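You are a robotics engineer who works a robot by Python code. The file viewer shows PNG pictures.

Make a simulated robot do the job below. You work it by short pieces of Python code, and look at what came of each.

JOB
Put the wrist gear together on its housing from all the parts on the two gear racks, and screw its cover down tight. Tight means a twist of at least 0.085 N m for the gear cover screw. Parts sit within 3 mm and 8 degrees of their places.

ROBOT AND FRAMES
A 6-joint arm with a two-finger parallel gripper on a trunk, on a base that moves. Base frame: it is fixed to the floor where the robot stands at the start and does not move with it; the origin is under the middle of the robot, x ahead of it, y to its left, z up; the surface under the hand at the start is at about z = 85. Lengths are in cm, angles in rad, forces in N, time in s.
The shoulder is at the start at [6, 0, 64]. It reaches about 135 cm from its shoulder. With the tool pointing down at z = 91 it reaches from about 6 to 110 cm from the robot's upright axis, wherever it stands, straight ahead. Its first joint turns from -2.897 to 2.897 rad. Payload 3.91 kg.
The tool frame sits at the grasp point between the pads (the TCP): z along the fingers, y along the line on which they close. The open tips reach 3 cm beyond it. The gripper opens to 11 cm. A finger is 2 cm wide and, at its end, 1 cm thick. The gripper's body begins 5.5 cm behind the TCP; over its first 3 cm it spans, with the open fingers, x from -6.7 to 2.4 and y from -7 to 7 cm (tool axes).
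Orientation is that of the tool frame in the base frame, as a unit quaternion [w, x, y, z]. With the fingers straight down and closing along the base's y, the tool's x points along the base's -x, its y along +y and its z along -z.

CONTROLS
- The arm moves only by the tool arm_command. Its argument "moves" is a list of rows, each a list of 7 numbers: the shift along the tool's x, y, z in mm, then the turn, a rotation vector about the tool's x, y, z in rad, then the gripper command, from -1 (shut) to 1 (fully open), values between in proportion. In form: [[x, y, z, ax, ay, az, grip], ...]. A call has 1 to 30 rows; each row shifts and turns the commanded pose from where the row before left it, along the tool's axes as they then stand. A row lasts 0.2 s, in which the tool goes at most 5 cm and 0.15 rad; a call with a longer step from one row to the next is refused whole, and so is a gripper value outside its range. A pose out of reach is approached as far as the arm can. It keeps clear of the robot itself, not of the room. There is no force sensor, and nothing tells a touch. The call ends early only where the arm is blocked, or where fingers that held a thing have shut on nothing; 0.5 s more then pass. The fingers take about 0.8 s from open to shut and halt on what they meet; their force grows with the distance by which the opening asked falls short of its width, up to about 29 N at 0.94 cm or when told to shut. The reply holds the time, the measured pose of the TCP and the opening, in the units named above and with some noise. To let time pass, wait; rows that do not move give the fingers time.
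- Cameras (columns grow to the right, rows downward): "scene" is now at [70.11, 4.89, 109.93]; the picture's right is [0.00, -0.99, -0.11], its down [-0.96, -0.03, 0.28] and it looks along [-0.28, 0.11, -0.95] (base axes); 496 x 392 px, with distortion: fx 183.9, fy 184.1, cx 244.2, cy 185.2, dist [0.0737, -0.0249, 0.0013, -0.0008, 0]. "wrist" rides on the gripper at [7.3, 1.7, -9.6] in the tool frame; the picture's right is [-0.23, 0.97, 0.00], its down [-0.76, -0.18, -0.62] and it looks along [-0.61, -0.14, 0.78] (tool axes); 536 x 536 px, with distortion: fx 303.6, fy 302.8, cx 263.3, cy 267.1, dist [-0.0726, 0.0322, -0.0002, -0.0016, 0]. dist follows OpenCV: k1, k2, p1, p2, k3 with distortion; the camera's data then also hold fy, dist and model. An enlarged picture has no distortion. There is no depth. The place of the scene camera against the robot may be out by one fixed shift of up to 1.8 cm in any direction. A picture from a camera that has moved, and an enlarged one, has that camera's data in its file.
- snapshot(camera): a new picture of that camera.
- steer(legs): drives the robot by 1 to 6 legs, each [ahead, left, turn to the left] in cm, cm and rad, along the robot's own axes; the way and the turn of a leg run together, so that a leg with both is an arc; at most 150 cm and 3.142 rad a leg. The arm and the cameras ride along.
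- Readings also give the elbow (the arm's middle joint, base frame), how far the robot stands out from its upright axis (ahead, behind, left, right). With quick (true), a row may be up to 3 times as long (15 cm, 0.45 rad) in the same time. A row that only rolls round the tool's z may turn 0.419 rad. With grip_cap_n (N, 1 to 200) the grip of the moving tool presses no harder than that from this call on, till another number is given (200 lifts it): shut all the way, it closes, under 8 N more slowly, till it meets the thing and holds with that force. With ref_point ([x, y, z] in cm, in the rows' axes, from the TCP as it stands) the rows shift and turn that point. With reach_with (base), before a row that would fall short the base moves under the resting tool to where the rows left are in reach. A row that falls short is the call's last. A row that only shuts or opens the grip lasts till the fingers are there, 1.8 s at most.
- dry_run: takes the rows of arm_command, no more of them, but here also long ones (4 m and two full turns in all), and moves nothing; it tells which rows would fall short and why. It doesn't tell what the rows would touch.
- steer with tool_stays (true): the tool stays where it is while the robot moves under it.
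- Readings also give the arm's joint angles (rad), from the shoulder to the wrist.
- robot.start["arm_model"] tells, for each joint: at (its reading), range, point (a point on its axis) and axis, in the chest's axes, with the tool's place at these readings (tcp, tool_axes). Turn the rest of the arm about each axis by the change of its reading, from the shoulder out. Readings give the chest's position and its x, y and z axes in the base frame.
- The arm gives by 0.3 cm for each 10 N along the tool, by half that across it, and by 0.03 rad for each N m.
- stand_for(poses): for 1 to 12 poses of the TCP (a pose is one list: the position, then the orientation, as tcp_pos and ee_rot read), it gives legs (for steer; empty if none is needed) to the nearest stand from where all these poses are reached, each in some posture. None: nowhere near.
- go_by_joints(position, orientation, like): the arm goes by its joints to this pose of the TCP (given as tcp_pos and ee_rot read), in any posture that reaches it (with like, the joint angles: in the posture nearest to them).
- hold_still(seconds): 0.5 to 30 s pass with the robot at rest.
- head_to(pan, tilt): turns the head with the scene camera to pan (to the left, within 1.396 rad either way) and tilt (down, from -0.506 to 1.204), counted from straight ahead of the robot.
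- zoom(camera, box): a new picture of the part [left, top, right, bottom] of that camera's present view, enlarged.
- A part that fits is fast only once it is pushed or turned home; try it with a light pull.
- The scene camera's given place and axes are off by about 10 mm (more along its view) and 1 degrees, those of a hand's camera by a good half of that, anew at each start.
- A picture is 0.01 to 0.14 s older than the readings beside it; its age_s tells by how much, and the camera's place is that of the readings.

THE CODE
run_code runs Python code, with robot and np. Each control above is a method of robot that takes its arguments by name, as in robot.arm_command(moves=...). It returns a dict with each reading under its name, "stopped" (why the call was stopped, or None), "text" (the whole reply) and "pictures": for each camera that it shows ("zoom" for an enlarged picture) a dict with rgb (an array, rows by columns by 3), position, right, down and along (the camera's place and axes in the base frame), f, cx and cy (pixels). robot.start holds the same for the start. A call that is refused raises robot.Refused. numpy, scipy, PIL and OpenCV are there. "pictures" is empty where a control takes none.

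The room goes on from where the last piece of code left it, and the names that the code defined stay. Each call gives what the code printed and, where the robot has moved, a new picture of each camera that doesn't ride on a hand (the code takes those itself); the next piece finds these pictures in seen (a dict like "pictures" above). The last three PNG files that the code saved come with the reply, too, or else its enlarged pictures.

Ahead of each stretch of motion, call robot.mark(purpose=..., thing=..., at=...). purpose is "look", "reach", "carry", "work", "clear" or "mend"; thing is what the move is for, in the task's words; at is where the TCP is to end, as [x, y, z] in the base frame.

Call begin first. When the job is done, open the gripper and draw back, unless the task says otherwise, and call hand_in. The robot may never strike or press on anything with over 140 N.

Request:
begin()

```text
The code runs in /workdir/runs/start0.
time: 0.0
tcp_pos: [62.64, 3.53, 109.37]
ee_rot: [0.0, 0.0, 1.0, 0.001]
grip_width: 11.01
joint angles: [-0.061, -0.045, 0.0, 1.58, 0.0, 1.606, 0.061]
elbow: [7.75, 0.19, 123.53]
robot x, y, heading: [-0.02, 0.09, 0.002]
stands out: [74.5, 30.5, 30.5, 30.5]
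chest position: [6.23, 0.03, 63.93]
chest axes: [[1.0, 0.0, -0.0028], [0.0, 1.0, -0.0001], [0.0028, 0.0001, 1.0]]
head pan, tilt: [0.112, 0.288]
at 0 s; pictures: scene
```

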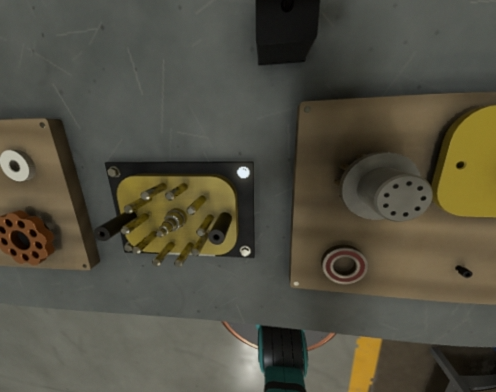

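```python
import pprint
s=robot.start
for k,v in s.items():
    if k!='pictures': print(k, v)
for k,p in s['pictures'].items():
    print(k,{a:b for a,b in p.items() if a!='rgb'})
from PIL import Image
r=robot.snapshot(camera='wrist')
print(r['text'])
p=r['pictures']['wrist']
print({a:b for a,b in p.items() if a!='rgb'})
Image.fromarray(p['rgb']).save('w0.png')
w0=p
import os; print(os.listdir('.'), os.getcwd())
```

```text
stopped None
text time: 0.0
tcp_pos: [62.64, 3.53, 109.37]
ee_rot: [0.0, 0.0, 1.0, 0.001]
grip_width: 11.01
joint angles: [-0.061, -0.045, 0.0, 1.58, 0.0, 1.606, 0.061]
elbow: [7.75, 0.19, 123.53]
robot x, y, heading: [-0.02, 0.09, 0.002]
stands out: [74.5, 30.5, 30.5, 30.5]
chest position: [6.23, 0.03, 63.93]
chest axes: [[1.0, 0.0, -0.0028], [0.0, 1.0, -0.0001], [0.0028, 0.0001, 1.0]]
head pan, tilt: [0.112, 0.288]
time 0.0
tcp_pos [62.64, 3.53, 109.37]
ee_rot [0.0, 0.0, 1.0, 0.001]
grip_width 11.01
joint angles [-0.061, -0.045, 0.0, 1.58, 0.0, 1.606, 0.061]
elbow [7.75, 0.19, 123.53]
robot x, y, heading [-0.02, 0.09, 0.002]
stands out [74.5, 30.5, 30.5, 30.5]
chest position [6.23, 0.03, 63.93]
chest axes [[1.0, 0.0, -0.0028], [0.0, 1.0, -0.0001], [0.0028, 0.0001, 1.0]]
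head pan, tilt [0.112, 0.288]
arm_model {'at': [-0.06161, -0.0452, 0.0, 1.57882, -0.00052, 1.60518, 0.06091], 'range': [[-2.86234, 2.86234], [-1.46608, 2.05949], [0.0, 0.0], [0.03491, 2.56563], [-2.86234, 2.86234], [-2.00713, 2.00713], [-3.00197, 3.00197]], 'point': [[-0.14, -0.01, -14.93], [-0.18, -0.01, 0.07], [-1.03, -0.06, 17.83], [1.59, 0.11, 59.5], [18.87, 1.17, 64.82], [55.98, 3.46, 66.31], [56.02, 3.46, 59.31]], 'axis': [[0.0028, 0.0001, -1.0], [-0.0616, 0.9981, -0.0001], [0.0, 0.0, 0.0], [-0.0616, 0.9981, -0.0001], [0.9973, 0.0616, 0.04], [-0.0616, 0.9981, -0.0005], [0.0057, -0.0002, -1.0]], 'slides': [False, False, False, False, False, False, False], 'tcp': [56.1, 3.46, 45.81], 'tool_axes': [[-1.0, -0.0008, -0.0057], [-0.0007, 1.0, -0.0002], [0.0057, -0.0002, -1.0]]}
scene {'position': array([ 70.11,   4.89, 109.93]), 'right': array([ 8.000e-04, -9.938e-01, -1.112e-01]), 'down': array([-0.9588, -0.0323,  0.2823]), 'along': array([-0.2841,  0.1064, -0.9529]), 'f': 183.9, 'cx': 244.2, 'cy': 185.2, 'fy': 184.1, 'dist': array([ 0.0737, -0.0249,  0.0013, -0.0008,  0.    ]), 'model': 'radial', 'age_s': 0.025}
wrist {'position': array([ 55.44,   5.23, 119.07]), 'right': array([ 0.2278,  0.9737, -0.0016]), 'down': array([ 0.7602, -0.1769,  0.6252]), 'along': array([ 0.6084, -0.1436, -0.7805]), 'f': 303.6, 'cx': 263.3, 'cy': 267.1, 'fy': 302.8, 'dist': array([-0.0726,  0.0322, -0.0002, -0.0016,  0.    ]), 'model': 'radial', 'age_s': 0.041}
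taken
{'position': array([ 55.44,   5.23, 119.07]), 'right': array([ 0.2278,  0.9737, -0.0016]), 'down': array([ 0.7602, -0.1769,  0.6252]), 'along': array([ 0.6084, -0.1436, -0.7805]), 'f': 303.6, 'cx': 263.3, 'cy': 267.1, 'fy': 302.8, 'dist': array([-0.0726,  0.0322, -0.0002, -0.0016,  0.    ]), 'model': 'radial', 'age_s': 0.041}
['now.json', '.link', '.new', '.mark', '.shown', 'printed.txt', 'w0.png', 'pics'] /workdir/runs/start0
at 0 s; pictures: w0.png
```

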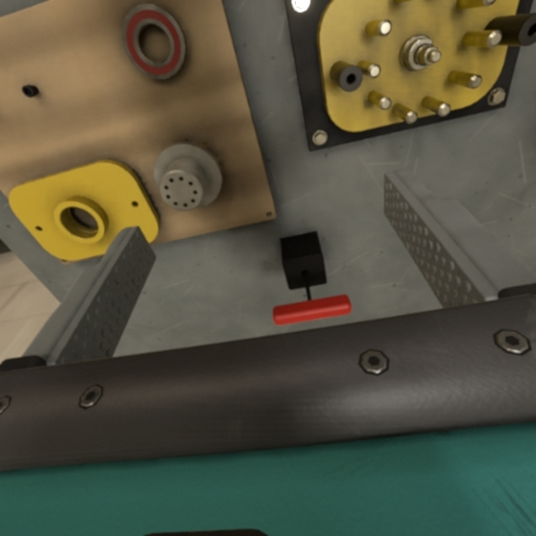

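```python
def info(p): return {a:b for a,b in p.items() if a!='rgb'}
def zoom(cam,box,name=None):
    r=robot.zoom(camera=cam,box=list(box))
    p=r['pictures']['zoom']
    if name: Image.fromarray(p['rgb']).save(name)
    return p
s0=robot.start['pictures']['scene']
z1=zoom('scene',[90,140,270,290],'z1.png'); print(info(z1), z1['rgb'].shape)
z2=zoom('scene',[290,100,496,310],'z2.png'); print(info(z2), z2['rgb'].shape)
z3=zoom('scene',[0,110,130,290],'z3.png'); print(info(z3), z3['rgb'].shape)
```

```text
{'position': array([ 70.11,   4.89, 109.93]), 'right': array([ 8.000e-04, -9.938e-01, -1.112e-01]), 'down': array([-0.9588, -0.0323,  0.2823]), 'along': array([-0.2841,  0.1064, -0.9529]), 'f': 484.6, 'cx': 409.3, 'cy': 118.3, 'age_s': 0.025} (388, 496, 3)
{'position': array([ 70.11,   4.89, 109.93]), 'right': array([ 8.000e-04, -9.938e-01, -1.112e-01]), 'down': array([-0.9588, -0.0323,  0.2823]), 'along': array([-0.2841,  0.1064, -0.9529]), 'f': 348.7, 'cx': -23.4, 'cy': 158.8, 'age_s': 0.025} (388, 496, 3)
{'position': array([ 70.11,   4.89, 109.93]), 'right': array([ 8.000e-04, -9.938e-01, -1.112e-01]), 'down': array([-0.9588, -0.0323,  0.2823]), 'along': array([-0.2841,  0.1064, -0.9529]), 'f': 411.3, 'cx': 613.6, 'cy': 162.9, 'age_s': 0.025} (388, 496, 3)
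at 0 s; pictures: z1.png, z2.png, z3.png
```

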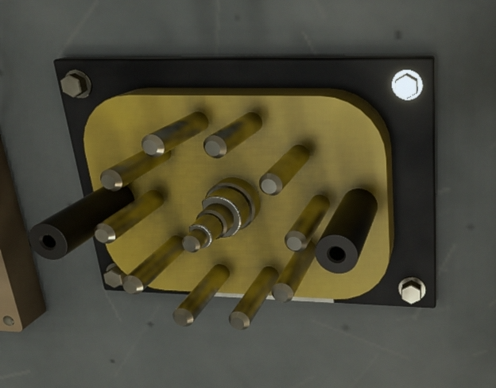

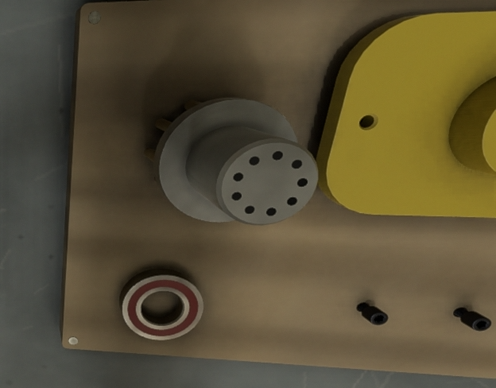

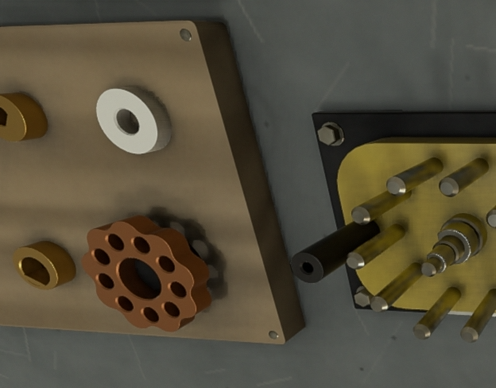

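```python
robot.mark(purpose='look',thing='left gear rack',at=[62.64,3.53,109.37])
r=robot.head_to(pan=0.75,tilt=0.288)
print(r['text'])
sL=r['pictures']['scene']; print(info(sL))
Image.fromarray(sL['rgb']).resize((992,784),Image.LANCZOS).save('sL.png')
```

```text
time: 1.4
tcp_pos: [62.65, 3.54, 109.36]
ee_rot: [0.0, 0.0, 1.0, 0.001]
grip_width: 11.01
joint angles: [-0.061, -0.045, 0.0, 1.578, 0.0, 1.606, 0.061]
elbow: [7.84, 0.31, 123.18]
robot x, y, heading: [-0.02, 0.09, 0.002]
stands out: [74.5, 30.5, 30.5, 30.5]
chest position: [6.23, 0.03, 63.93]
chest axes: [[1.0, 0.0, -0.0028], [0.0, 1.0, -0.0001], [0.0028, 0.0001, 1.0]]
head pan, tilt: [0.749, 0.288]
Traceback (most recent call last):
  File "code3", line 5, in <module>
    sL=r['pictures']['scene']; print(info(sL))
       ~~~~~~~~~~~~~^^^^^^^^^
KeyError: 'scene'
at 1 s; pictures: scene
```

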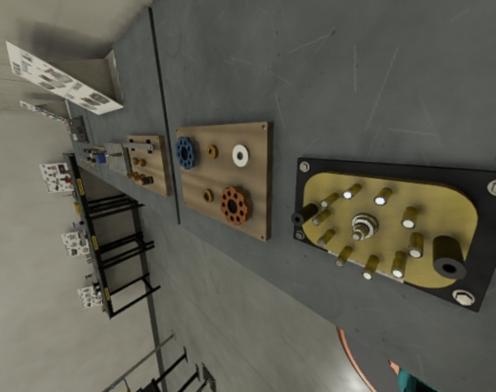

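```python
sL=seen['scene']; print(info(sL))
zL1=zoom('scene',[165,120,275,240],'z1.png'); print(info(zL1))
zL2=zoom('scene',[0,30,130,130],'z2.png'); print(info(zL2))
zL3=zoom('scene',[290,150,496,310],'z3.png'); print(info(zL3))
```

```text
{'position': array([ 70.12,  12.03, 113.17]), 'right': array([ 0.    , -0.7326, -0.6806]), 'down': array([-0.9585, -0.1941,  0.209 ]), 'along': array([-0.2852,  0.6524, -0.7022]), 'f': 183.9, 'cx': 244.2, 'cy': 185.2, 'fy': 184.1, 'dist': array([ 0.0737, -0.0249,  0.0013, -0.0008,  0.    ]), 'model': 'radial', 'age_s': 0.027}
{'position': array([ 70.12,  12.03, 113.17]), 'right': array([ 0.    , -0.7326, -0.6806]), 'down': array([-0.9585, -0.1941,  0.209 ]), 'along': array([-0.2852,  0.6524, -0.7022]), 'f': 600.4, 'cx': 325.2, 'cy': 210.6, 'age_s': 0.027}
{'position': array([ 70.12,  12.03, 113.17]), 'right': array([ 0.    , -0.7326, -0.6806]), 'down': array([-0.9585, -0.1941,  0.209 ]), 'along': array([-0.2852,  0.6524, -0.7022]), 'f': 723.3, 'cx': 924.1, 'cy': 592.3, 'age_s': 0.027}
{'position': array([ 70.12,  12.03, 113.17]), 'right': array([ 0.    , -0.7326, -0.6806]), 'down': array([-0.9585, -0.1941,  0.209 ]), 'along': array([-0.2852,  0.6524, -0.7022]), 'f': 458.0, 'cx': -108.4, 'cy': 87.1, 'age_s': 0.027}
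at 1 s; pictures: z1.png, z2.png, z3.png
```

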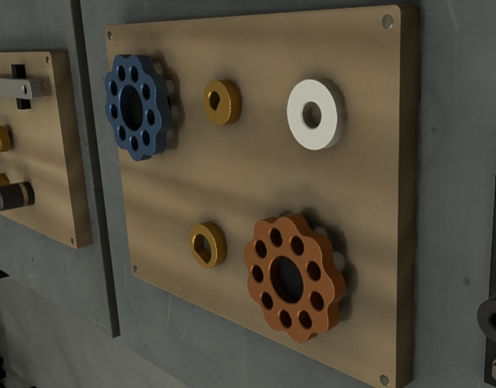

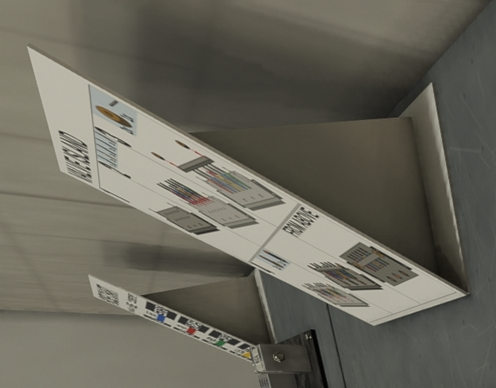

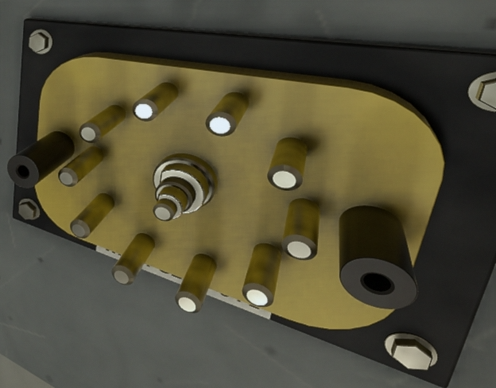

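```python
robot.mark(purpose='look',thing='assembly card and right gear rack',at=[62.64,3.53,109.37])
r=robot.head_to(pan=-0.35,tilt=-0.45)
print(r['text'])
```

```text
time: 3.2
tcp_pos: [62.65, 3.54, 109.36]
ee_rot: [0.0, 0.0, 1.0, 0.001]
grip_width: 11.01
joint angles: [-0.061, -0.045, 0.0, 1.578, 0.0, 1.606, 0.061]
elbow: [7.84, 0.31, 123.18]
robot x, y, heading: [-0.02, 0.09, 0.002]
stands out: [78.7, 30.5, 30.5, 30.5]
chest position: [6.23, 0.03, 63.93]
chest axes: [[1.0, 0.0, -0.0028], [0.0, 1.0, -0.0001], [0.0028, 0.0001, 1.0]]
head pan, tilt: [-0.349, -0.45]
at 3 s; pictures: scene
```

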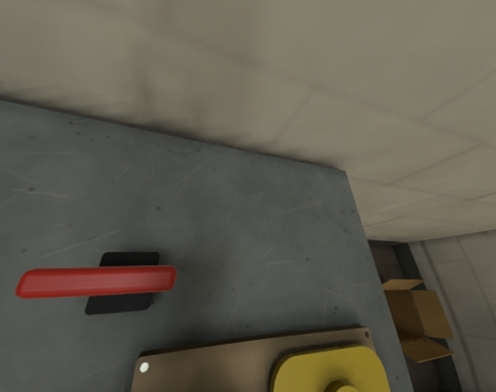

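```python
sK=seen['scene']; print(info(sK))
zK=zoom('scene',[0,215,200,350],'z1.png'); print(info(zK))
robot.mark(purpose='look',thing='right gear rack',at=[62.64,3.53,109.37])
r=robot.head_to(pan=-0.75,tilt=0.288)
sR=robot.snapshot(camera='scene')['pictures']['scene']; print(info(sR))
```

```text
{'position': array([7.8850e+01, 9.0000e-02, 1.1295e+02]), 'right': array([ 0.001 , -0.9393,  0.3432]), 'down': array([-0.9002, -0.1503, -0.4087]), 'along': array([ 0.4355, -0.3086, -0.8457]), 'f': 183.9, 'cx': 244.2, 'cy': 185.2, 'fy': 184.1, 'dist': array([ 0.0737, -0.0249,  0.0013, -0.0008,  0.    ]), 'model': 'radial', 'age_s': 0.029}
{'position': array([7.8850e+01, 9.0000e-02, 1.1295e+02]), 'right': array([ 0.001 , -0.9393,  0.3432]), 'down': array([-0.9002, -0.1503, -0.4087]), 'along': array([ 0.4355, -0.3086, -0.8457]), 'f': 474.1, 'cx': 604.7, 'cy': -45.4, 'age_s': 0.029}
{'position': array([ 70.15,  -5.03, 113.2 ]), 'right': array([ 0.0011, -0.7307,  0.6827]), 'down': array([-0.9592,  0.1922,  0.2073]), 'along': array([-0.2826, -0.6551, -0.7007]), 'f': 183.9, 'cx': 244.2, 'cy': 185.2, 'fy': 184.1, 'dist': array([ 0.0737, -0.0249,  0.0013, -0.0008,  0.    ]), 'model': 'radial', 'age_s': 0.023}
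at 5 s; pictures: scene, z1.png
```

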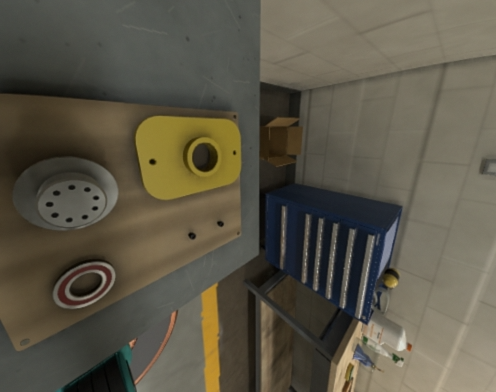

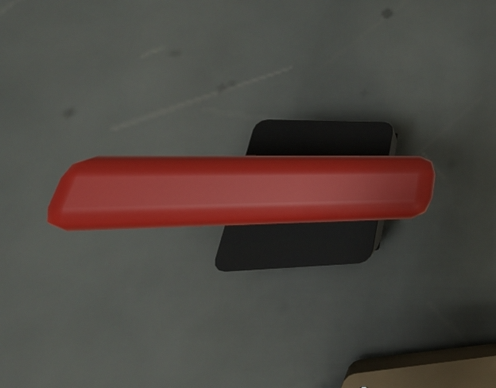

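```python
zR1=zoom('scene',[130,105,250,205],'z1.png'); print(info(zR1))
zR2=zoom('scene',[170,200,245,260],'z2.png'); print(info(zR2))
zR3=zoom('scene',[0,150,150,320],'z3.png'); print(info(zR3))
```

```text
{'position': array([ 70.15,  -5.03, 113.2 ]), 'right': array([ 0.0011, -0.7307,  0.6827]), 'down': array([-0.9592,  0.1922,  0.2073]), 'along': array([-0.2826, -0.6551, -0.7007]), 'f': 720.4, 'cx': 454.6, 'cy': 310.3, 'age_s': 0.023}
{'position': array([ 70.15,  -5.03, 113.2 ]), 'right': array([ 0.0011, -0.7307,  0.6827]), 'down': array([-0.9592,  0.1922,  0.2073]), 'along': array([-0.2826, -0.6551, -0.7007]), 'f': 1205.3, 'cx': 485.3, 'cy': -95.8, 'age_s': 0.023}
{'position': array([ 70.15,  -5.03, 113.2 ]), 'right': array([ 0.0011, -0.7307,  0.6827]), 'down': array([-0.9592,  0.1922,  0.2073]), 'along': array([-0.2826, -0.6551, -0.7007]), 'f': 436.3, 'cx': 630.7, 'cy': 81.9, 'age_s': 0.023}
at 5 s; pictures: z1.png, z2.png, z3.png
```

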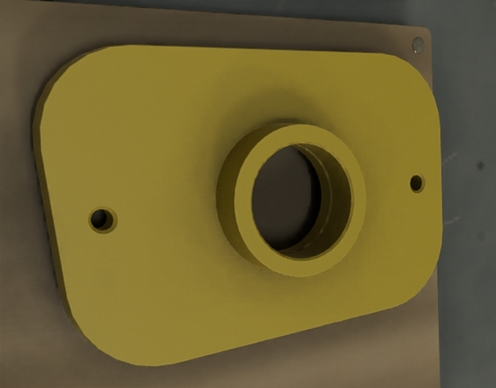

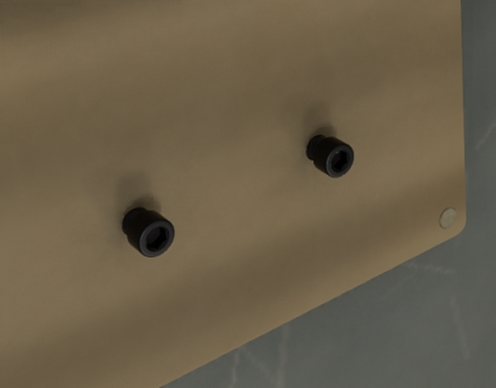

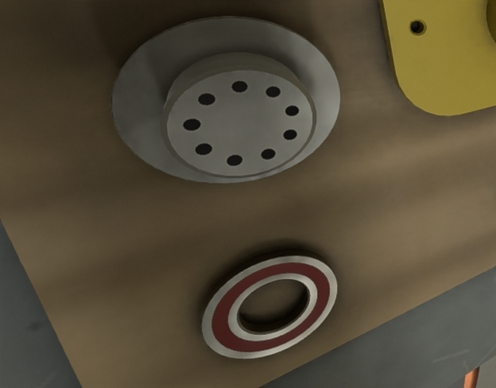

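```python
zw1=zoom('wrist',[320,0,536,160],'z1.png'); print(info(zw1),zw1['rgb'].shape)
zw2=zoom('wrist',[0,130,230,280],'z2.png'); print(info(zw2))
zw3=zoom('wrist',[255,220,365,330],'z3.png'); print(info(zw3))
```

```text
{'position': array([ 55.46,   5.24, 119.06]), 'right': array([ 0.2278,  0.9737, -0.0019]), 'down': array([ 0.7607, -0.1768,  0.6245]), 'along': array([ 0.6077, -0.1437, -0.7811]), 'f': 713.2, 'cx': -135.1, 'cy': 676.0, 'age_s': 0.039} (536, 536, 3)
{'position': array([ 55.46,   5.24, 119.06]), 'right': array([ 0.2278,  0.9737, -0.0019]), 'down': array([ 0.7607, -0.1768,  0.6245]), 'along': array([ 0.6077, -0.1437, -0.7811]), 'f': 678.9, 'cx': 610.4, 'cy': 412.5, 'age_s': 0.039}
{'position': array([ 55.46,   5.24, 119.06]), 'right': array([ 0.2278,  0.9737, -0.0019]), 'down': array([ 0.7607, -0.1768,  0.6245]), 'along': array([ 0.6077, -0.1437, -0.7811]), 'f': 1459.4, 'cx': 40.3, 'cy': 229.2, 'age_s': 0.039}
at 5 s; pictures: z1.png, z2.png, z3.png
```

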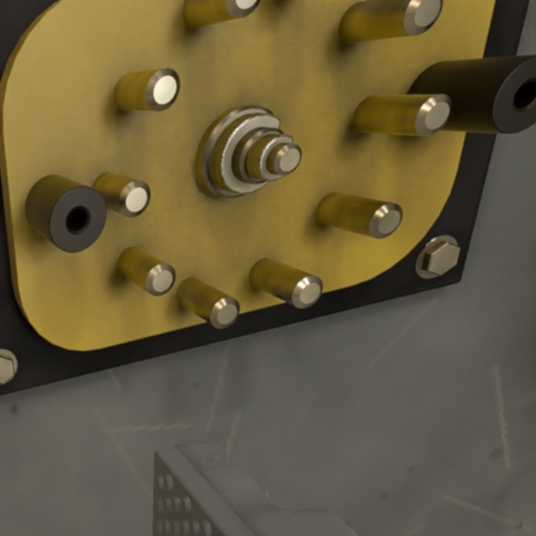

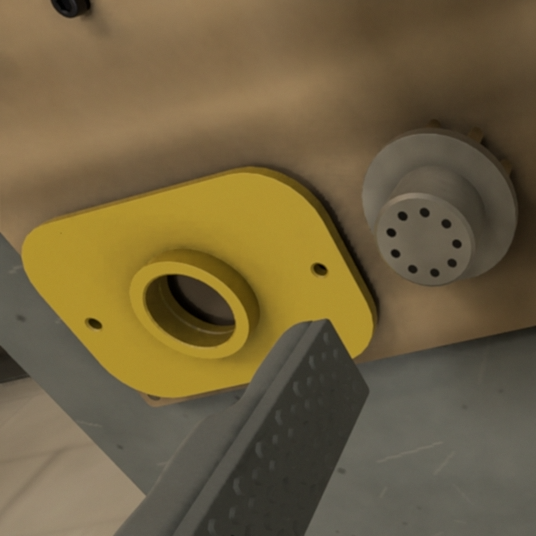

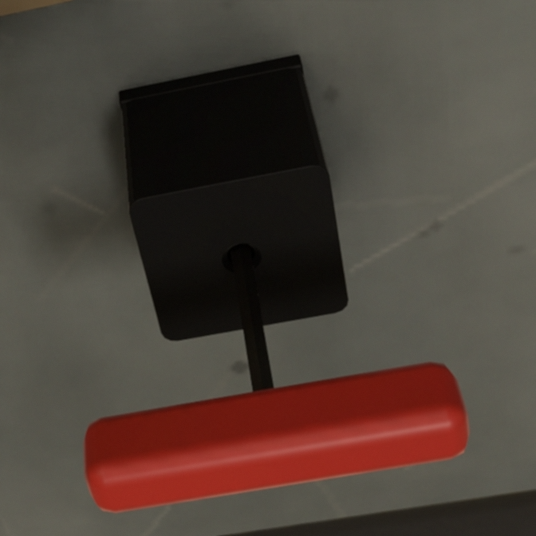

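```python
import time, cv2, pickle
t=time.time(); z=zoom('scene',[45,255,125,318],'z1.png'); print(time.time()-t, info(z))
t=time.time(); z=zoom('scene',[5,150,125,240],'z2.png'); print(time.time()-t, info(z))
t=time.time(); z=zoom('wrist',[140,130,230,220],'z3.png'); print(time.time()-t, info(z))
print(os.listdir('pics')[:10], os.cpu_count())
print([m for m in dir(robot) if not m.startswith('_')])
```

```text
0.49459338188171387 {'position': array([ 70.15,  -5.03, 113.2 ]), 'right': array([ 0.0011, -0.7307,  0.6827]), 'down': array([-0.9592,  0.1922,  0.2073]), 'along': array([-0.2826, -0.6551, -0.7007]), 'f': 1175.5, 'cx': 1214.0, 'cy': -420.6, 'age_s': 0.023}
0.4963085651397705 {'position': array([ 70.15,  -5.03, 113.2 ]), 'right': array([ 0.0011, -0.7307,  0.6827]), 'down': array([-0.9592,  0.1922,  0.2073]), 'along': array([-0.2826, -0.6551, -0.7007]), 'f': 817.7, 'cx': 1007.6, 'cy': 152.4, 'age_s': 0.023}
0.510265588760376 {'position': array([ 55.46,   5.24, 119.06]), 'right': array([ 0.2278,  0.9737, -0.0019]), 'down': array([ 0.7607, -0.1768,  0.6245]), 'along': array([ 0.6077, -0.1437, -0.7811]), 'f': 1748.1, 'cx': 726.0, 'cy': 808.6, 'age_s': 0.039}
['001_scene.png', '021_zoom.png', '015_scene.json', '024_zoom.json', '004_zoom.png', '013_zoom.json', '022_zoom.json', '008_zoom.png', '000_scene.png', '003_zoom.json'] 2
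['Refused', 'start']
at 5 s; pictures: z1.png, z2.png, z3.png
```

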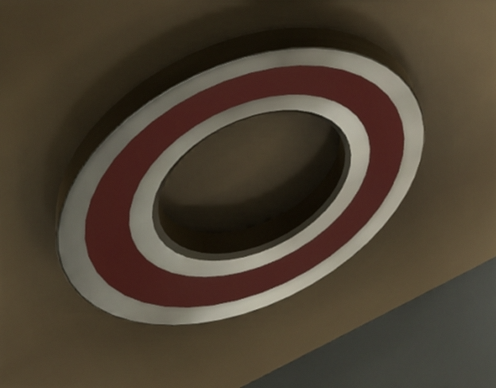

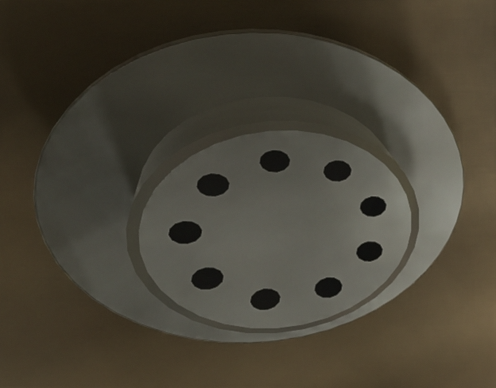

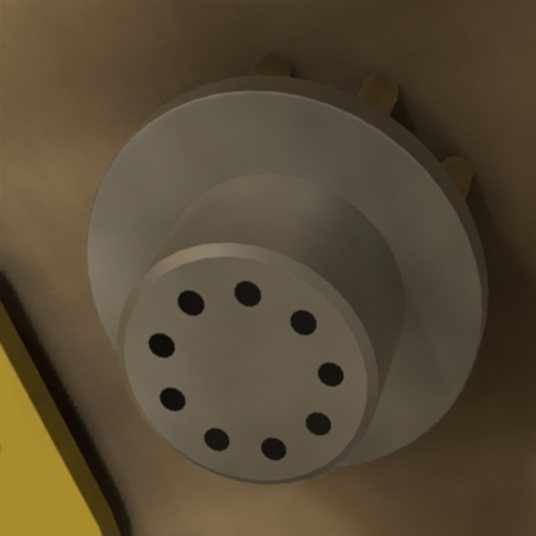

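```python
open('geo.py','w').write('''
import numpy as np, cv2
from scipy.spatial.transform import Rotation as Rot
def camR(p):
    R=np.stack([p['right'],p['down'],p['along']],1).astype(float)
    u,s,vt=np.linalg.svd(R); return u@vt
def Kd(p):
    K=np.array([[p['f'],0,p['cx']],[0,p.get('fy',p['f']),p['cy']],[0,0,1.]])
    return K,np.array(p.get('dist',np.zeros(5)),float)
def norm_pts(p,uv):
    K,d=Kd(p); uv=np.array(uv,float).reshape(-1,1,2)
    n=cv2.undistortPointsIter(uv,K,d,None,None,(cv2.TERM_CRITERIA_COUNT,60,0)).reshape(-1,2)
    return n
def rays(p,uv):
    n=norm_pts(p,uv); d=np.c_[n,np.ones(len(n))]@camR(p).T
    return d/np.linalg.norm(d,axis=1,keepdims=True)
def proj(p,X):
    X=np.array(X,float).reshape(-1,3); c=(X-p['position'])@camR(p)
    K,d=Kd(p)
    x=c[:,0]/c[:,2]; y=c[:,1]/c[:,2]; r2=x*x+y*y
    k=1+d[0]*r2+d[1]*r2*r2+d[4]*r2**3
    xd=x*k+2*d[2]*x*y+d[3]*(r2+2*x*x); yd=y*k+d[2]*(r2+2*y*y)+2*d[3]*x*y
    return np.c_[K[0,0]*xd+K[0,2],K[1,1]*yd+K[1,2]]
def onz(p,uv,z):
    d=rays(p,uv); o=np.array(p['position'],float); t=(z-o[2])/d[:,2]
    return o+d*t[:,None]
def tri(obs):
    A=np.zeros((3,3));b=np.zeros(3);L=[]
    for p,uv in obs:
        d=rays(p,uv)[0];o=np.array(p['position'],float);M=np.eye(3)-np.outer(d,d);A+=M;b+=M@o;L.append((M,o))
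    X=np.linalg.solve(A,b)
    return X,[float(np.linalg.norm(M@(X-o))) for M,o in L]
''')
exec(open('geo.py').read())
np.set_printoptions(precision=3,suppress=True,linewidth=160)
def T(name,obs):
    X,e=tri(obs); print(name,X,np.round(e,2)); return X
T('bolt far right',[(s0,(243.5,172.5)),(w0,(319.5,137.5))])
T('bolt near right',[(s0,(245.5,251.5)),(w0,(300,4)),(sL,(463,298))])
T('bolt far left',[(s0,(113,172.5)),(w0,(497,96)),(sL,(304,167))])
T('post R',[(s0,(216,237)),(w0,(350,78)),(sL,(450,269))])
T('post L',[(s0,(101,233)),(w0,(533,30)),(sL,(297,218))])
T('shaft',[(s0,(160,233)),(w0,(433,55)),(sL,(355,235))])
T('hub top',[(s0,(404,197)),(w0,(181,189)),(sR,(72,203))])
T('bearing',[(s0,(344,265)),(w0,(155,42)),(sR,(85,285))])
T('screw1',[(s0,(467,273)),(w0,(29,91)),(sR,(193,236))])
T('cover hole',[(s0,(460,165)),(w0,(135,204)),(sR,(152.5,161.5))])
T('cover hole2',[(w0,(39,228)),(sR,(234,152))])
T('cover boss',[(w0,(79,220)),(sR,(205,157))])
T('spacer',[(s0,(14,165)),(sL,(239.5,156))])
T('orange',[(s0,(20,238)),(sL,(232,206))])
T('rackR screw',[(s0,(307,108)),(w0,(268,213)),(sK,(144,367))])
```

```text
bolt far right [65.058  8.112 87.45 ] [0.62 0.62]
bolt near right [54.655  7.416 88.903] [0.36 1.   0.66]
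bolt far left [64.763 24.344 88.156] [0.07 0.79 0.74]
post R [59.749  9.73  93.992] [0.22 1.01 0.8 ]
post L [59.483 22.036 93.751] [0.05 0.75 0.71]
shaft [59.524 15.929 93.281] [0.12 0.81 0.71]
hub top [64.874 -4.859 94.84 ] [0.83 0.78 0.07]
bearing [54.238 -4.144 89.47 ] [0.84 0.79 0.07]
screw1 [ 54.911 -16.312  89.791] [0.8  0.8  0.07]
cover hole [ 66.744 -11.798  90.63 ] [0.62 0.67 0.07]
cover hole2 [ 66.872 -24.498  89.587] [0.23 0.23]
cover boss [ 66.699 -18.508  90.428] [0.24 0.24]
spacer [65.941 34.045 90.648] [0.01 0.01]
orange [57.007 34.75  91.959] [0.05 0.05]
rackR screw [71.962  1.117 88.445] [0.49 0.8  0.46]
at 5 s; pictures: none, as the robot has not moved
```

```python
open('geo2.py','w').write('''
import pickle
VIEWS=globals().get('VIEWS',{})
SZ={'scene':(496,392),'wrist':(536,536)}
def mosaic(cam,name,region=None,zf=5.0):
    r=robot.snapshot(camera=cam); base=r['pictures'][cam]
    W,H=SZ[cam]
    if region is None: region=[0,0,W,H]
    l,t,rr,b=[float(v) for v in region]
    l=max(l,0);t=max(t,0);rr=min(rr,W);b=min(b,H)
    tw,th=W/zf,H/zf
    nx=max(1,int(np.ceil((rr-l-tw)/(tw*0.85)))+1); ny=max(1,int(np.ceil((b-t-th)/(th*0.85)))+1)
    xs=np.linspace(l,rr-tw,nx) if nx>1 else [np.clip((l+rr-tw)/2,0,W-tw)]
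    ys=np.linspace(t,b-th,ny) if ny>1 else [np.clip((t+b-th)/2,0,H-th)]
    tiles=[]
    for y in ys:
        for x in xs:
            tiles.append(robot.zoom(camera=cam,box=[int(round(x)),int(round(y)),int(round(x+tw)),int(round(y+th))])['pictures']['zoom'])
    F=base['f']*zf
    lo=np.min([[(-p['cx'])/p['f'],(-p['cy'])/p['f']] for p in tiles],0)
    hi=np.max([[(p['rgb'].shape[1]-p['cx'])/p['f'],(p['rgb'].shape[0]-p['cy'])/p['f']] for p in tiles],0)
    w,h=np.ceil((hi-lo)*F).astype(int); cx,cy=-lo*F
    acc=np.zeros((h,w,3),np.float32); wt=np.zeros((h,w),np.float32)
    for p in tiles:
        s=F/p['f']; hh,ww=p['rgb'].shape[:2]
        ox,oy=cx-s*p['cx'],cy-s*p['cy']
        x0,y0=max(int(ox),0),max(int(oy),0); x1,y1=min(int(ox+s*ww)+2,w),min(int(oy+s*hh)+2,h)
        M=np.array([[s,0,ox-x0],[0,s,oy-y0]])
        wx=np.minimum(np.arange(ww),np.arange(ww)[::-1]); wy=np.minimum(np.arange(hh),np.arange(hh)[::-1])
        wm=np.clip((np.minimum(wx[None,:],wy[:,None])-3)/30.,0,1).astype(np.float32)
        im=cv2.warpAffine(p['rgb'].astype(np.float32),M,(x1-x0,y1-y0),flags=cv2.INTER_CUBIC)
        wm=cv2.warpAffine(wm,M,(x1-x0,y1-y0))
        acc[y0:y1,x0:x1]+=im*wm[...,None]; wt[y0:y1,x0:x1]+=wm
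    img=np.clip(acc/np.maximum(wt,1e-6)[...,None],0,255).astype(np.uint8)
    v={k:np.mean([p[k] for p in tiles],0) for k in ['position','right','down','along']}
    v.update(rgb=img,f=F,cx=cx,cy=cy,cam=cam,name=name,base=base,state=dict(globals().get('STATE',{})))
    VIEWS[name]=v
    pickle.dump(v,open('v_%s.pkl'%name,'wb'))
    return v
def save(img,name,scale=1):
    if scale!=1: img=cv2.resize(img,None,fx=scale,fy=scale,interpolation=cv2.INTER_AREA if scale<1 else cv2.INTER_CUBIC)
    Image.fromarray(img).save(name)
''')
exec(open('geo2.py').read())
STATE={k:v for k,v in r.items() if k not in('pictures','text')}
t=time.time()
v=mosaic('wrist','w0',[0,0,536,400]); print(time.time()-t, v['rgb'].shape); save(v['rgb'],'a.png',0.5)
v=mosaic('scene','sR',[0,85,260,360]); print(time.time()-t, v['rgb'].shape); save(v['rgb'],'b.png',0.8)
```

```text
22.275856018066406 (2105, 2798, 3)
28.14147186279297 (1335, 1262, 3)
at 5 s; pictures: a.png, b.png
```

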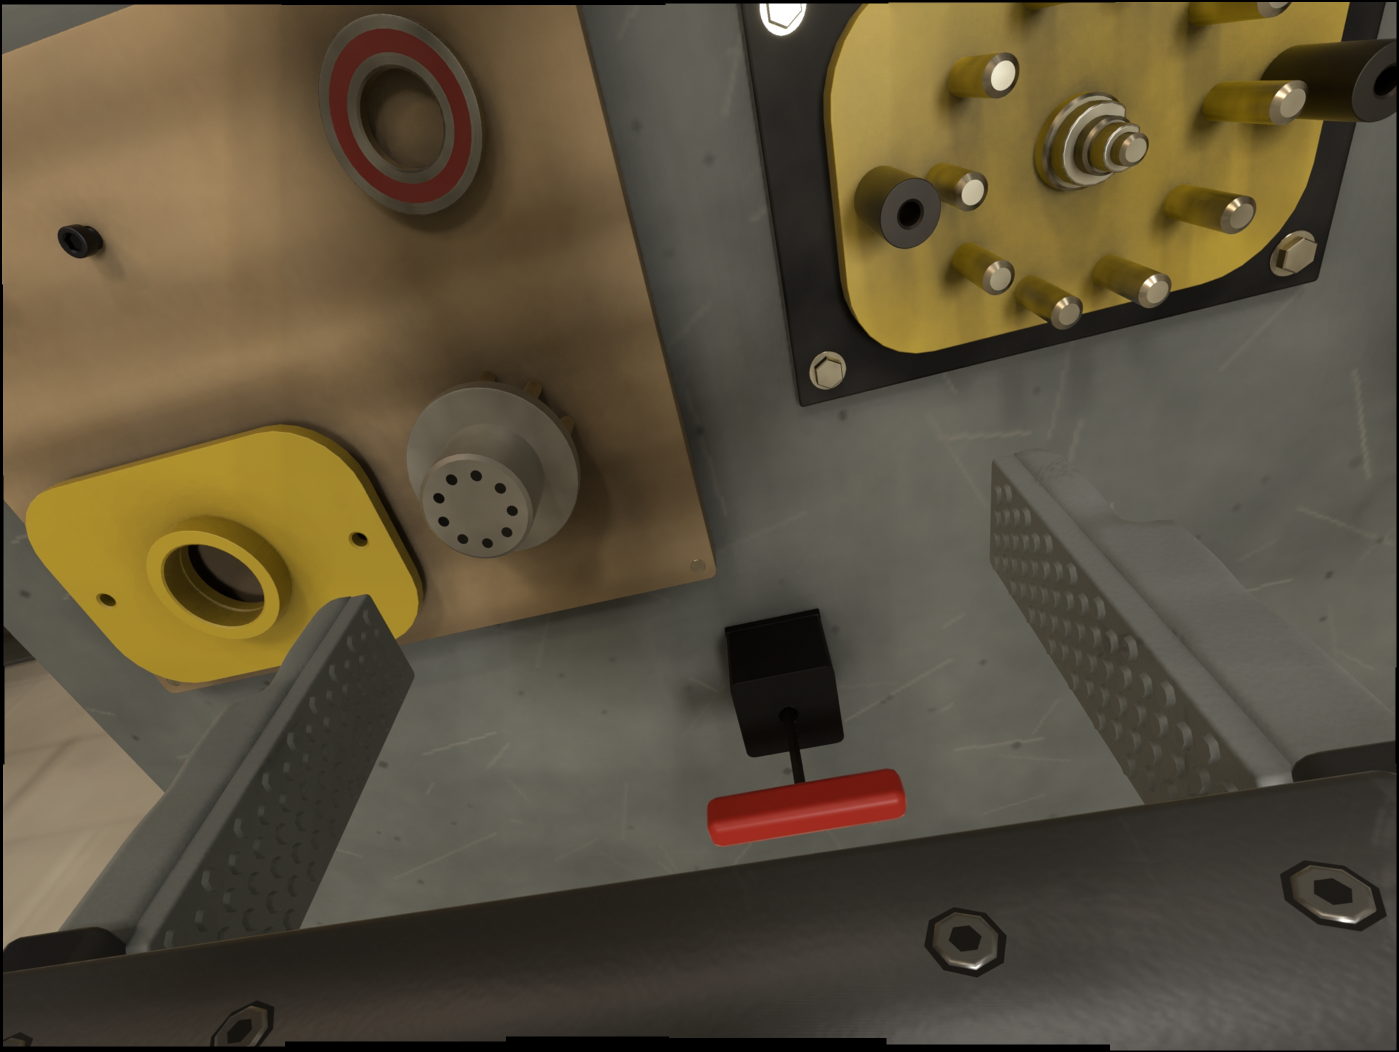

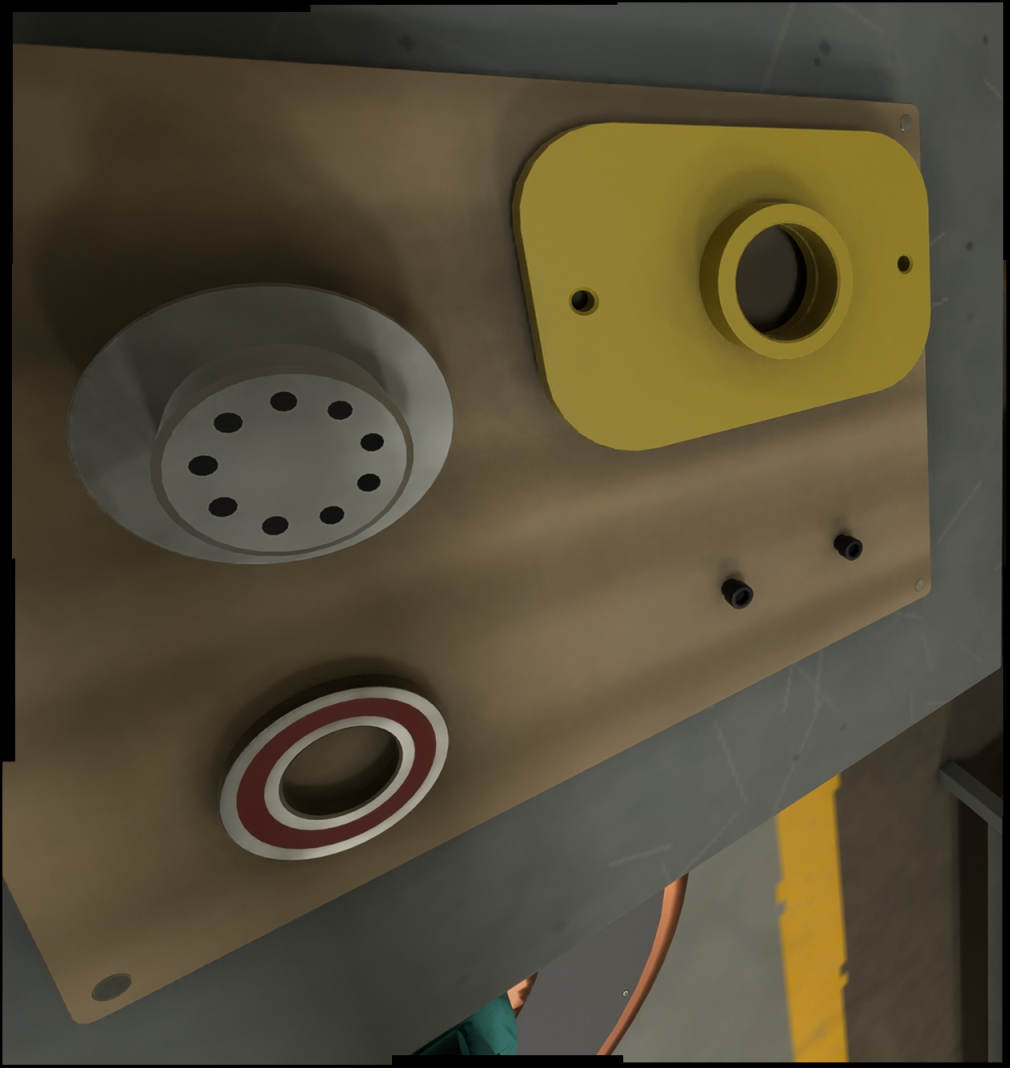

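```python
def setstate(r):
    global STATE
    STATE={k:v for k,v in r.items() if k not in('pictures','text')}
    return r
robot.mark(purpose='look',thing='gear housing',at=[62.64,3.53,109.37])
r=setstate(robot.head_to(pan=0.35,tilt=0.6))
v=mosaic('scene','sM'); save(v['rgb'],'a.png',0.6); print({k:v[k] for k in ['position','right','down','along','f','cx','cy']})
V=VIEWS
def dia(v,a,b,z,s=1):
    P=onz(v,np.array([a,b])/s,z); return np.linalg.norm(P[0]-P[1]),P.mean(0)
print('bearing OD',dia(V['w0'],(320,100),(483,128),89.5,0.5),'ID',dia(V['w0'],(360,110),(446,125),89.5,0.5))
print('hub',dia(V['w0'],(421,497),(533,512),94.8,0.5),'fl',dia(V['w0'],(407,460),(580,480),92,0.5))
print('boss',dia(V['w0'],(147,570),(279,600),90.4,0.5),dia(V['w0'],(161,572),(265,598),90.4,0.5))
```

```text
{'position': array([ 67.04,   5.19, 110.62]), 'right': array([ 0.001, -0.99 , -0.142]), 'down': array([-0.858, -0.073,  0.509]), 'along': array([-0.514,  0.121, -0.849]), 'f': 919.5, 'cx': np.float64(1219.3887906647806), 'cy': np.float64(929.0949701020049)}
bearing OD (np.float64(4.922442188453161), array([53.975, -3.398, 89.5  ])) ID (np.float64(2.6027685303204673), array([54.059, -3.407, 89.5  ]))
hub (np.float64(3.7538531401730655), array([64.498, -4.129, 94.8  ])) fl (np.float64(6.29347042038051), array([64.423, -4.076, 92.   ]))
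boss (np.float64(5.345126056633999), array([ 67.015, -18.378,  90.4  ])) (np.float64(4.201680836954369), array([ 67.009, -18.389,  90.4  ]))
at 6 s; pictures: scene, a.png
```

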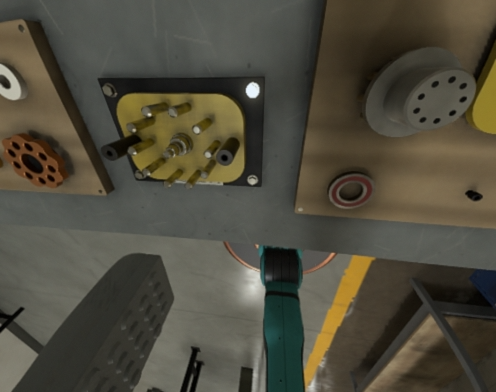

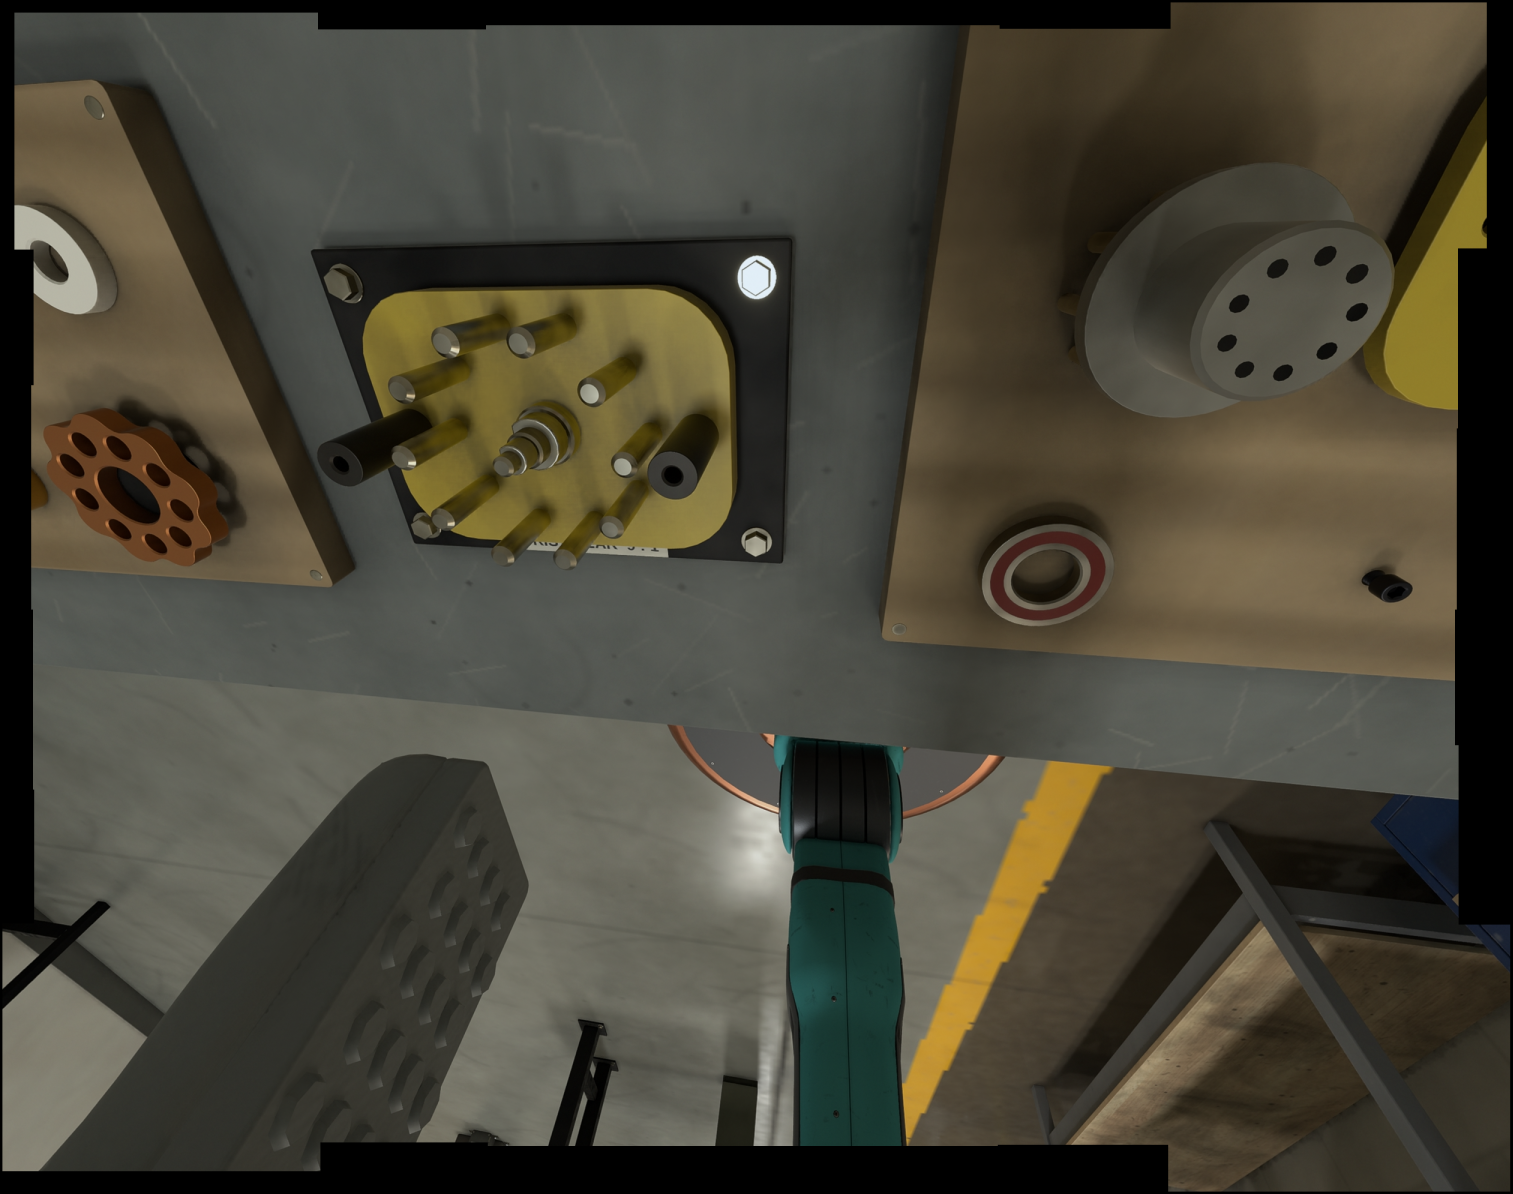

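```python
print(r['text'], r['stopped'])
print(info(seen['scene']))
print(info(V['sM']['base']))
```

```text
time: 6.2
tcp_pos: [62.65, 3.54, 109.36]
ee_rot: [0.0, 0.0, 1.0, 0.001]
grip_width: 11.01
joint angles: [-0.061, -0.045, 0.0, 1.578, 0.0, 1.606, 0.061]
elbow: [7.84, 0.31, 123.18]
robot x, y, heading: [-0.02, 0.09, 0.002]
stands out: [73.7, 30.5, 30.5, 30.5]
chest position: [6.23, 0.03, 63.93]
chest axes: [[1.0, 0.0, -0.0028], [0.0, 1.0, -0.0001], [0.0028, 0.0001, 1.0]]
head pan, tilt: [0.143, 0.539]
cut short: leg 1 None
{'position': array([ 67.04,   5.19, 110.62]), 'right': array([ 0.001, -0.99 , -0.142]), 'down': array([-0.858, -0.073,  0.509]), 'along': array([-0.514,  0.121, -0.849]), 'f': 183.9, 'cx': 244.2, 'cy': 185.2, 'fy': 184.1, 'dist': array([ 0.074, -0.025,  0.001, -0.001,  0.   ]), 'model': 'radial', 'age_s': 0.028}
{'position': array([ 67.04,   5.19, 110.62]), 'right': array([ 0.001, -0.99 , -0.142]), 'down': array([-0.858, -0.073,  0.509]), 'along': array([-0.514,  0.121, -0.849]), 'f': 183.9, 'cx': 244.2, 'cy': 185.2, 'fy': 184.1, 'dist': array([ 0.074, -0.025,  0.001, -0.001,  0.   ]), 'model': 'radial', 'age_s': 0.028}
at 6 s; pictures: none, as the robot has not moved
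```

```python
for mv in [[[-40,0,0,0,0,0,1]]*4,[[0,40,0,0,0,0,1]]*8,[[0,0,0,0,0,0.4,1]]*7,[[0,0,0,0,0,-0.4,1]]*8,[[0,300,170,0,0,0,1]]]:
    try:
        d=robot.dry_run(moves=mv); print(d['text']); print({k:v for k,v in d.items() if k not in('text','pictures')})
    except robot.Refused as e: print('refused',e)
print(open('now.json').read()[:1500])
```

```text
every row is in reach
{'stopped': None, 'every row is in reach': ''}
every row is in reach
{'stopped': None, 'every row is in reach': ''}
every row is in reach
{'stopped': None, 'every row is in reach': ''}
would fall short: row 8 (row 8: joint 6 at its end (1 is at the shoulder); short by 0.2 cm and 0.122 rad; no clear posture reaches the last pose from here; it does with the base 7.1 cm ahead and 7.1 to the left; it does with the tool turned by [0.524, 0.035, 0.0] rad about the base axes; with reach_with the robot looks for a place from which the rows are in reach)
{'stopped': None, 'would fall short': 'row 8 (row 8: joint 6 at its end (1 is at the shoulder); short by 0.2 cm and 0.122 rad; no clear posture reaches the last pose from here; it does with the base 7.1 cm ahead and 7.1 to the left; it does with the tool turned by [0.524, 0.035, 0.0] rad about the base axes; with reach_with the robot looks for a place from which the rows are in reach)'}
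every row is in reach
{'stopped': None, 'every row is in reach': ''}
{"scene": "pics/108_scene"}
at 6 s; pictures: scene
```

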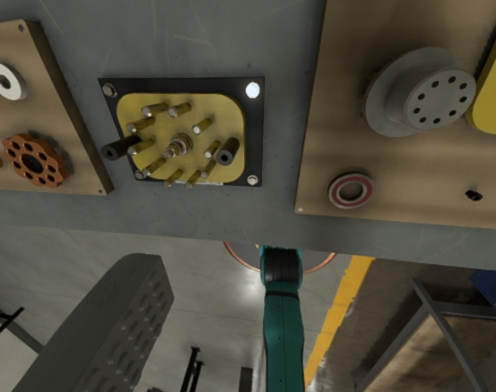

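```python
open('mot.py','w').write('''
from scipy.spatial.transform import Rotation as Rot, Slerp
R0=np.diag([-1.,1,-1])
def Rz(a): return Rot.from_rotvec([0,0,a]).as_matrix()
def Ryaw(a): return Rz(a)@R0
def q2R(q): return Rot.from_quat([q[1],q[2],q[3],q[0]]).as_matrix()
def meas(): return np.array(STATE['tcp_pos'],float),q2R(STATE['ee_rot'])
def yaw_of(R):
    M=R@R0.T; return float(np.arctan2(M[1,0]-M[0,1],M[0,0]+M[1,1]))
def g_of(w): return float(np.clip(w/11.*2-1,-1,1))
LOG=globals().get('LOG',[])
def send(poses,verbose=True,**kw):
    """poses: list of (pos cm, R, grip cmd), commanded"""
    global CMD
    r=None
    for i in range(0,len(poses),30):
        p,R,g=CMD; rows=[]
        for (p2,R2,g2) in poses[i:i+30]:
            rows.append([float(x) for x in np.r_[R.T@(np.array(p2)-p)*10,Rot.from_matrix(R.T@R2).as_rotvec(),g2]])
            p,R,g=np.array(p2,float),R2,g2
        r=setstate(robot.arm_command(moves=rows,**kw))
        CMD=(p,R,g); LOG.append((CMD,dict(STATE)))
        extra=[l for l in r['text'].split('\\n') if l.split(':')[0] not in ('time','tcp_pos','ee_rot','grip_width','joint angles','elbow','robot x, y, heading','stands out','chest position','chest axes','head pan, tilt')]
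        if r['stopped'] or extra: print('!!',r['stopped'],extra)
        if r['stopped']: break
    if verbose: show()
    return r
def show():
    p,R=meas()
    print('t',STATE['time'],'tcp',p,'err',p-CMD[0],'yaw %.4f'%yaw_of(R),'roterr',Rot.from_matrix(R@CMD[1].T).as_rotvec(),'grip',STATE['grip_width'])
def path(wps,R1=None,g=None,v=4.0,w=0.14,ease=True,blend=2.0,rspan=(0,1),gspan=(0,0.7),start=None):
    """smooth path from the commanded pose through waypoints; v cm per row"""
    p0,Ra,g0=CMD if start is None else start
    if R1 is None: R1=Ra
    if g is None: g=g0
    P=[np.array(p0,float)]+[np.array(x,float) for x in wps]
    pts=[P[0]]
    for i in range(1,len(P)-1):
        a,b,c=P[i-1],P[i],P[i+1]; la,lc=np.linalg.norm(a-b),np.linalg.norm(c-b)
        d=min(blend,la*0.5,lc*0.5)
        if d<1e-6: pts.append(b); continue
        A=b+(a-b)/la*d; C=b+(c-b)/lc*d
        for t in np.linspace(0,1,9): pts.append((1-t)**2*A+2*t*(1-t)*b+t*t*C)
    pts.append(P[-1]); pts=np.array(pts)
    s=np.r_[0,np.cumsum(np.linalg.norm(np.diff(pts,axis=0),axis=1))]; L=s[-1]
    rv=Rot.from_matrix(Ra.T@R1).as_rotvec(); ang=np.linalg.norm(rv)/(rspan[1]-rspan[0])
    k=1.3 if ease else 1.0
    n=max(1,int(np.ceil(max(L/v,ang/w)*k-1e-9)))
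    u=np.arange(1,n+1)/n
    if ease and n>2:
        a=1-1/k
        u=np.where(u<a,k*u*u/(2*a),np.where(u>1-a,1-k*(1-u)**2/(2*a),k*(u-a/2)))
    out=[]
    for t in u:
        p=np.array([np.interp(t*L,s,pts[:,j]) for j in range(3)]) if L>0 else P[0]
        tr=np.clip((t-rspan[0])/(rspan[1]-rspan[0]),0,1); tg=np.clip((t-gspan[0])/(gspan[1]-gspan[0]),0,1)
        out.append((p,Ra@Rot.from_rotvec(rv*tr).as_matrix(),float(g0+(g-g0)*tg)))
    return out
''')
exec(open('mot.py').read())
robot.mark(purpose='look',thing='gear housing',at=[61,16,106])
r=setstate(robot.head_to(pan=0.0,tilt=0.29)); print(r['text'])
print(info(robot.snapshot(camera='scene')['pictures']['scene']))
CMD=(meas()[0],meas()[1],1.0)
r=send(path([[61,16,106]],Ryaw(0),v=3))
print(r['text']); print(r['pictures'].keys())
print(info(robot.snapshot(camera='scene')['pictures']['scene']))
```

```text
time: 7.4
tcp_pos: [62.65, 3.54, 109.36]
ee_rot: [0.0, 0.0, 1.0, 0.001]
grip_width: 11.01
joint angles: [-0.061, -0.045, 0.0, 1.578, 0.0, 1.606, 0.061]
elbow: [7.84, 0.31, 123.18]
robot x, y, heading: [-0.02, 0.09, 0.002]
stands out: [74.5, 30.5, 30.5, 30.5]
chest position: [6.23, 0.03, 63.93]
chest axes: [[1.0, 0.0, -0.0028], [0.0, 1.0, -0.0001], [0.0028, 0.0001, 1.0]]
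head pan, tilt: [0.0, 0.288]
{'position': array([ 70.12,   3.51, 109.83]), 'right': array([ 0.001, -1.   , -0.   ]), 'down': array([-0.958, -0.001,  0.286]), 'along': array([-0.286,  0.   , -0.958]), 'f': 183.9, 'cx': 244.2, 'cy': 185.2, 'fy': 184.1, 'dist': array([ 0.074, -0.025,  0.001, -0.001,  0.   ]), 'model': 'radial', 'age_s': 0.035}
!! None ["joints allow a turn about the tool's z of: [2.618, -3.142]"]
t 9.6 tcp [ 61.06  16.02 106.23] err [0.06 0.02 0.23] yaw 0.0000 roterr [0.    0.002 0.   ] grip 11.01
time: 9.6
tcp_pos: [61.06, 16.02, 106.23]
ee_rot: [-0.001, 0.0, 1.0, 0.0]
grip_width: 11.01
joint angles: [-0.283, -0.042, 0.0, 1.632, -0.002, 1.548, 0.283]
elbow: [8.13, 0.37, 123.37]
joints allow a turn about the tool's z of: [2.618, -3.142]
robot x, y, heading: [-0.02, 0.09, 0.002]
stands out: [72.8, 30.5, 30.5, 30.5]
chest position: [6.23, 0.05, 63.93]
chest axes: [[1.0, 0.0001, -0.0028], [-0.0001, 1.0, -0.0005], [0.0028, 0.0005, 1.0]]
head pan, tilt: [0.0, 0.288]
dict_keys([])
{'position': array([ 68.45,  15.95, 106.67]), 'right': array([ 0.001, -1.   ,  0.   ]), 'down': array([-0.958, -0.001,  0.285]), 'along': array([-0.285, -0.001, -0.958]), 'f': 183.9, 'cx': 244.2, 'cy': 185.2, 'fy': 184.1, 'dist': array([ 0.074, -0.025,  0.001, -0.001,  0.   ]), 'model': 'radial', 'age_s': 0.032}
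at 10 s; pictures: scene
```

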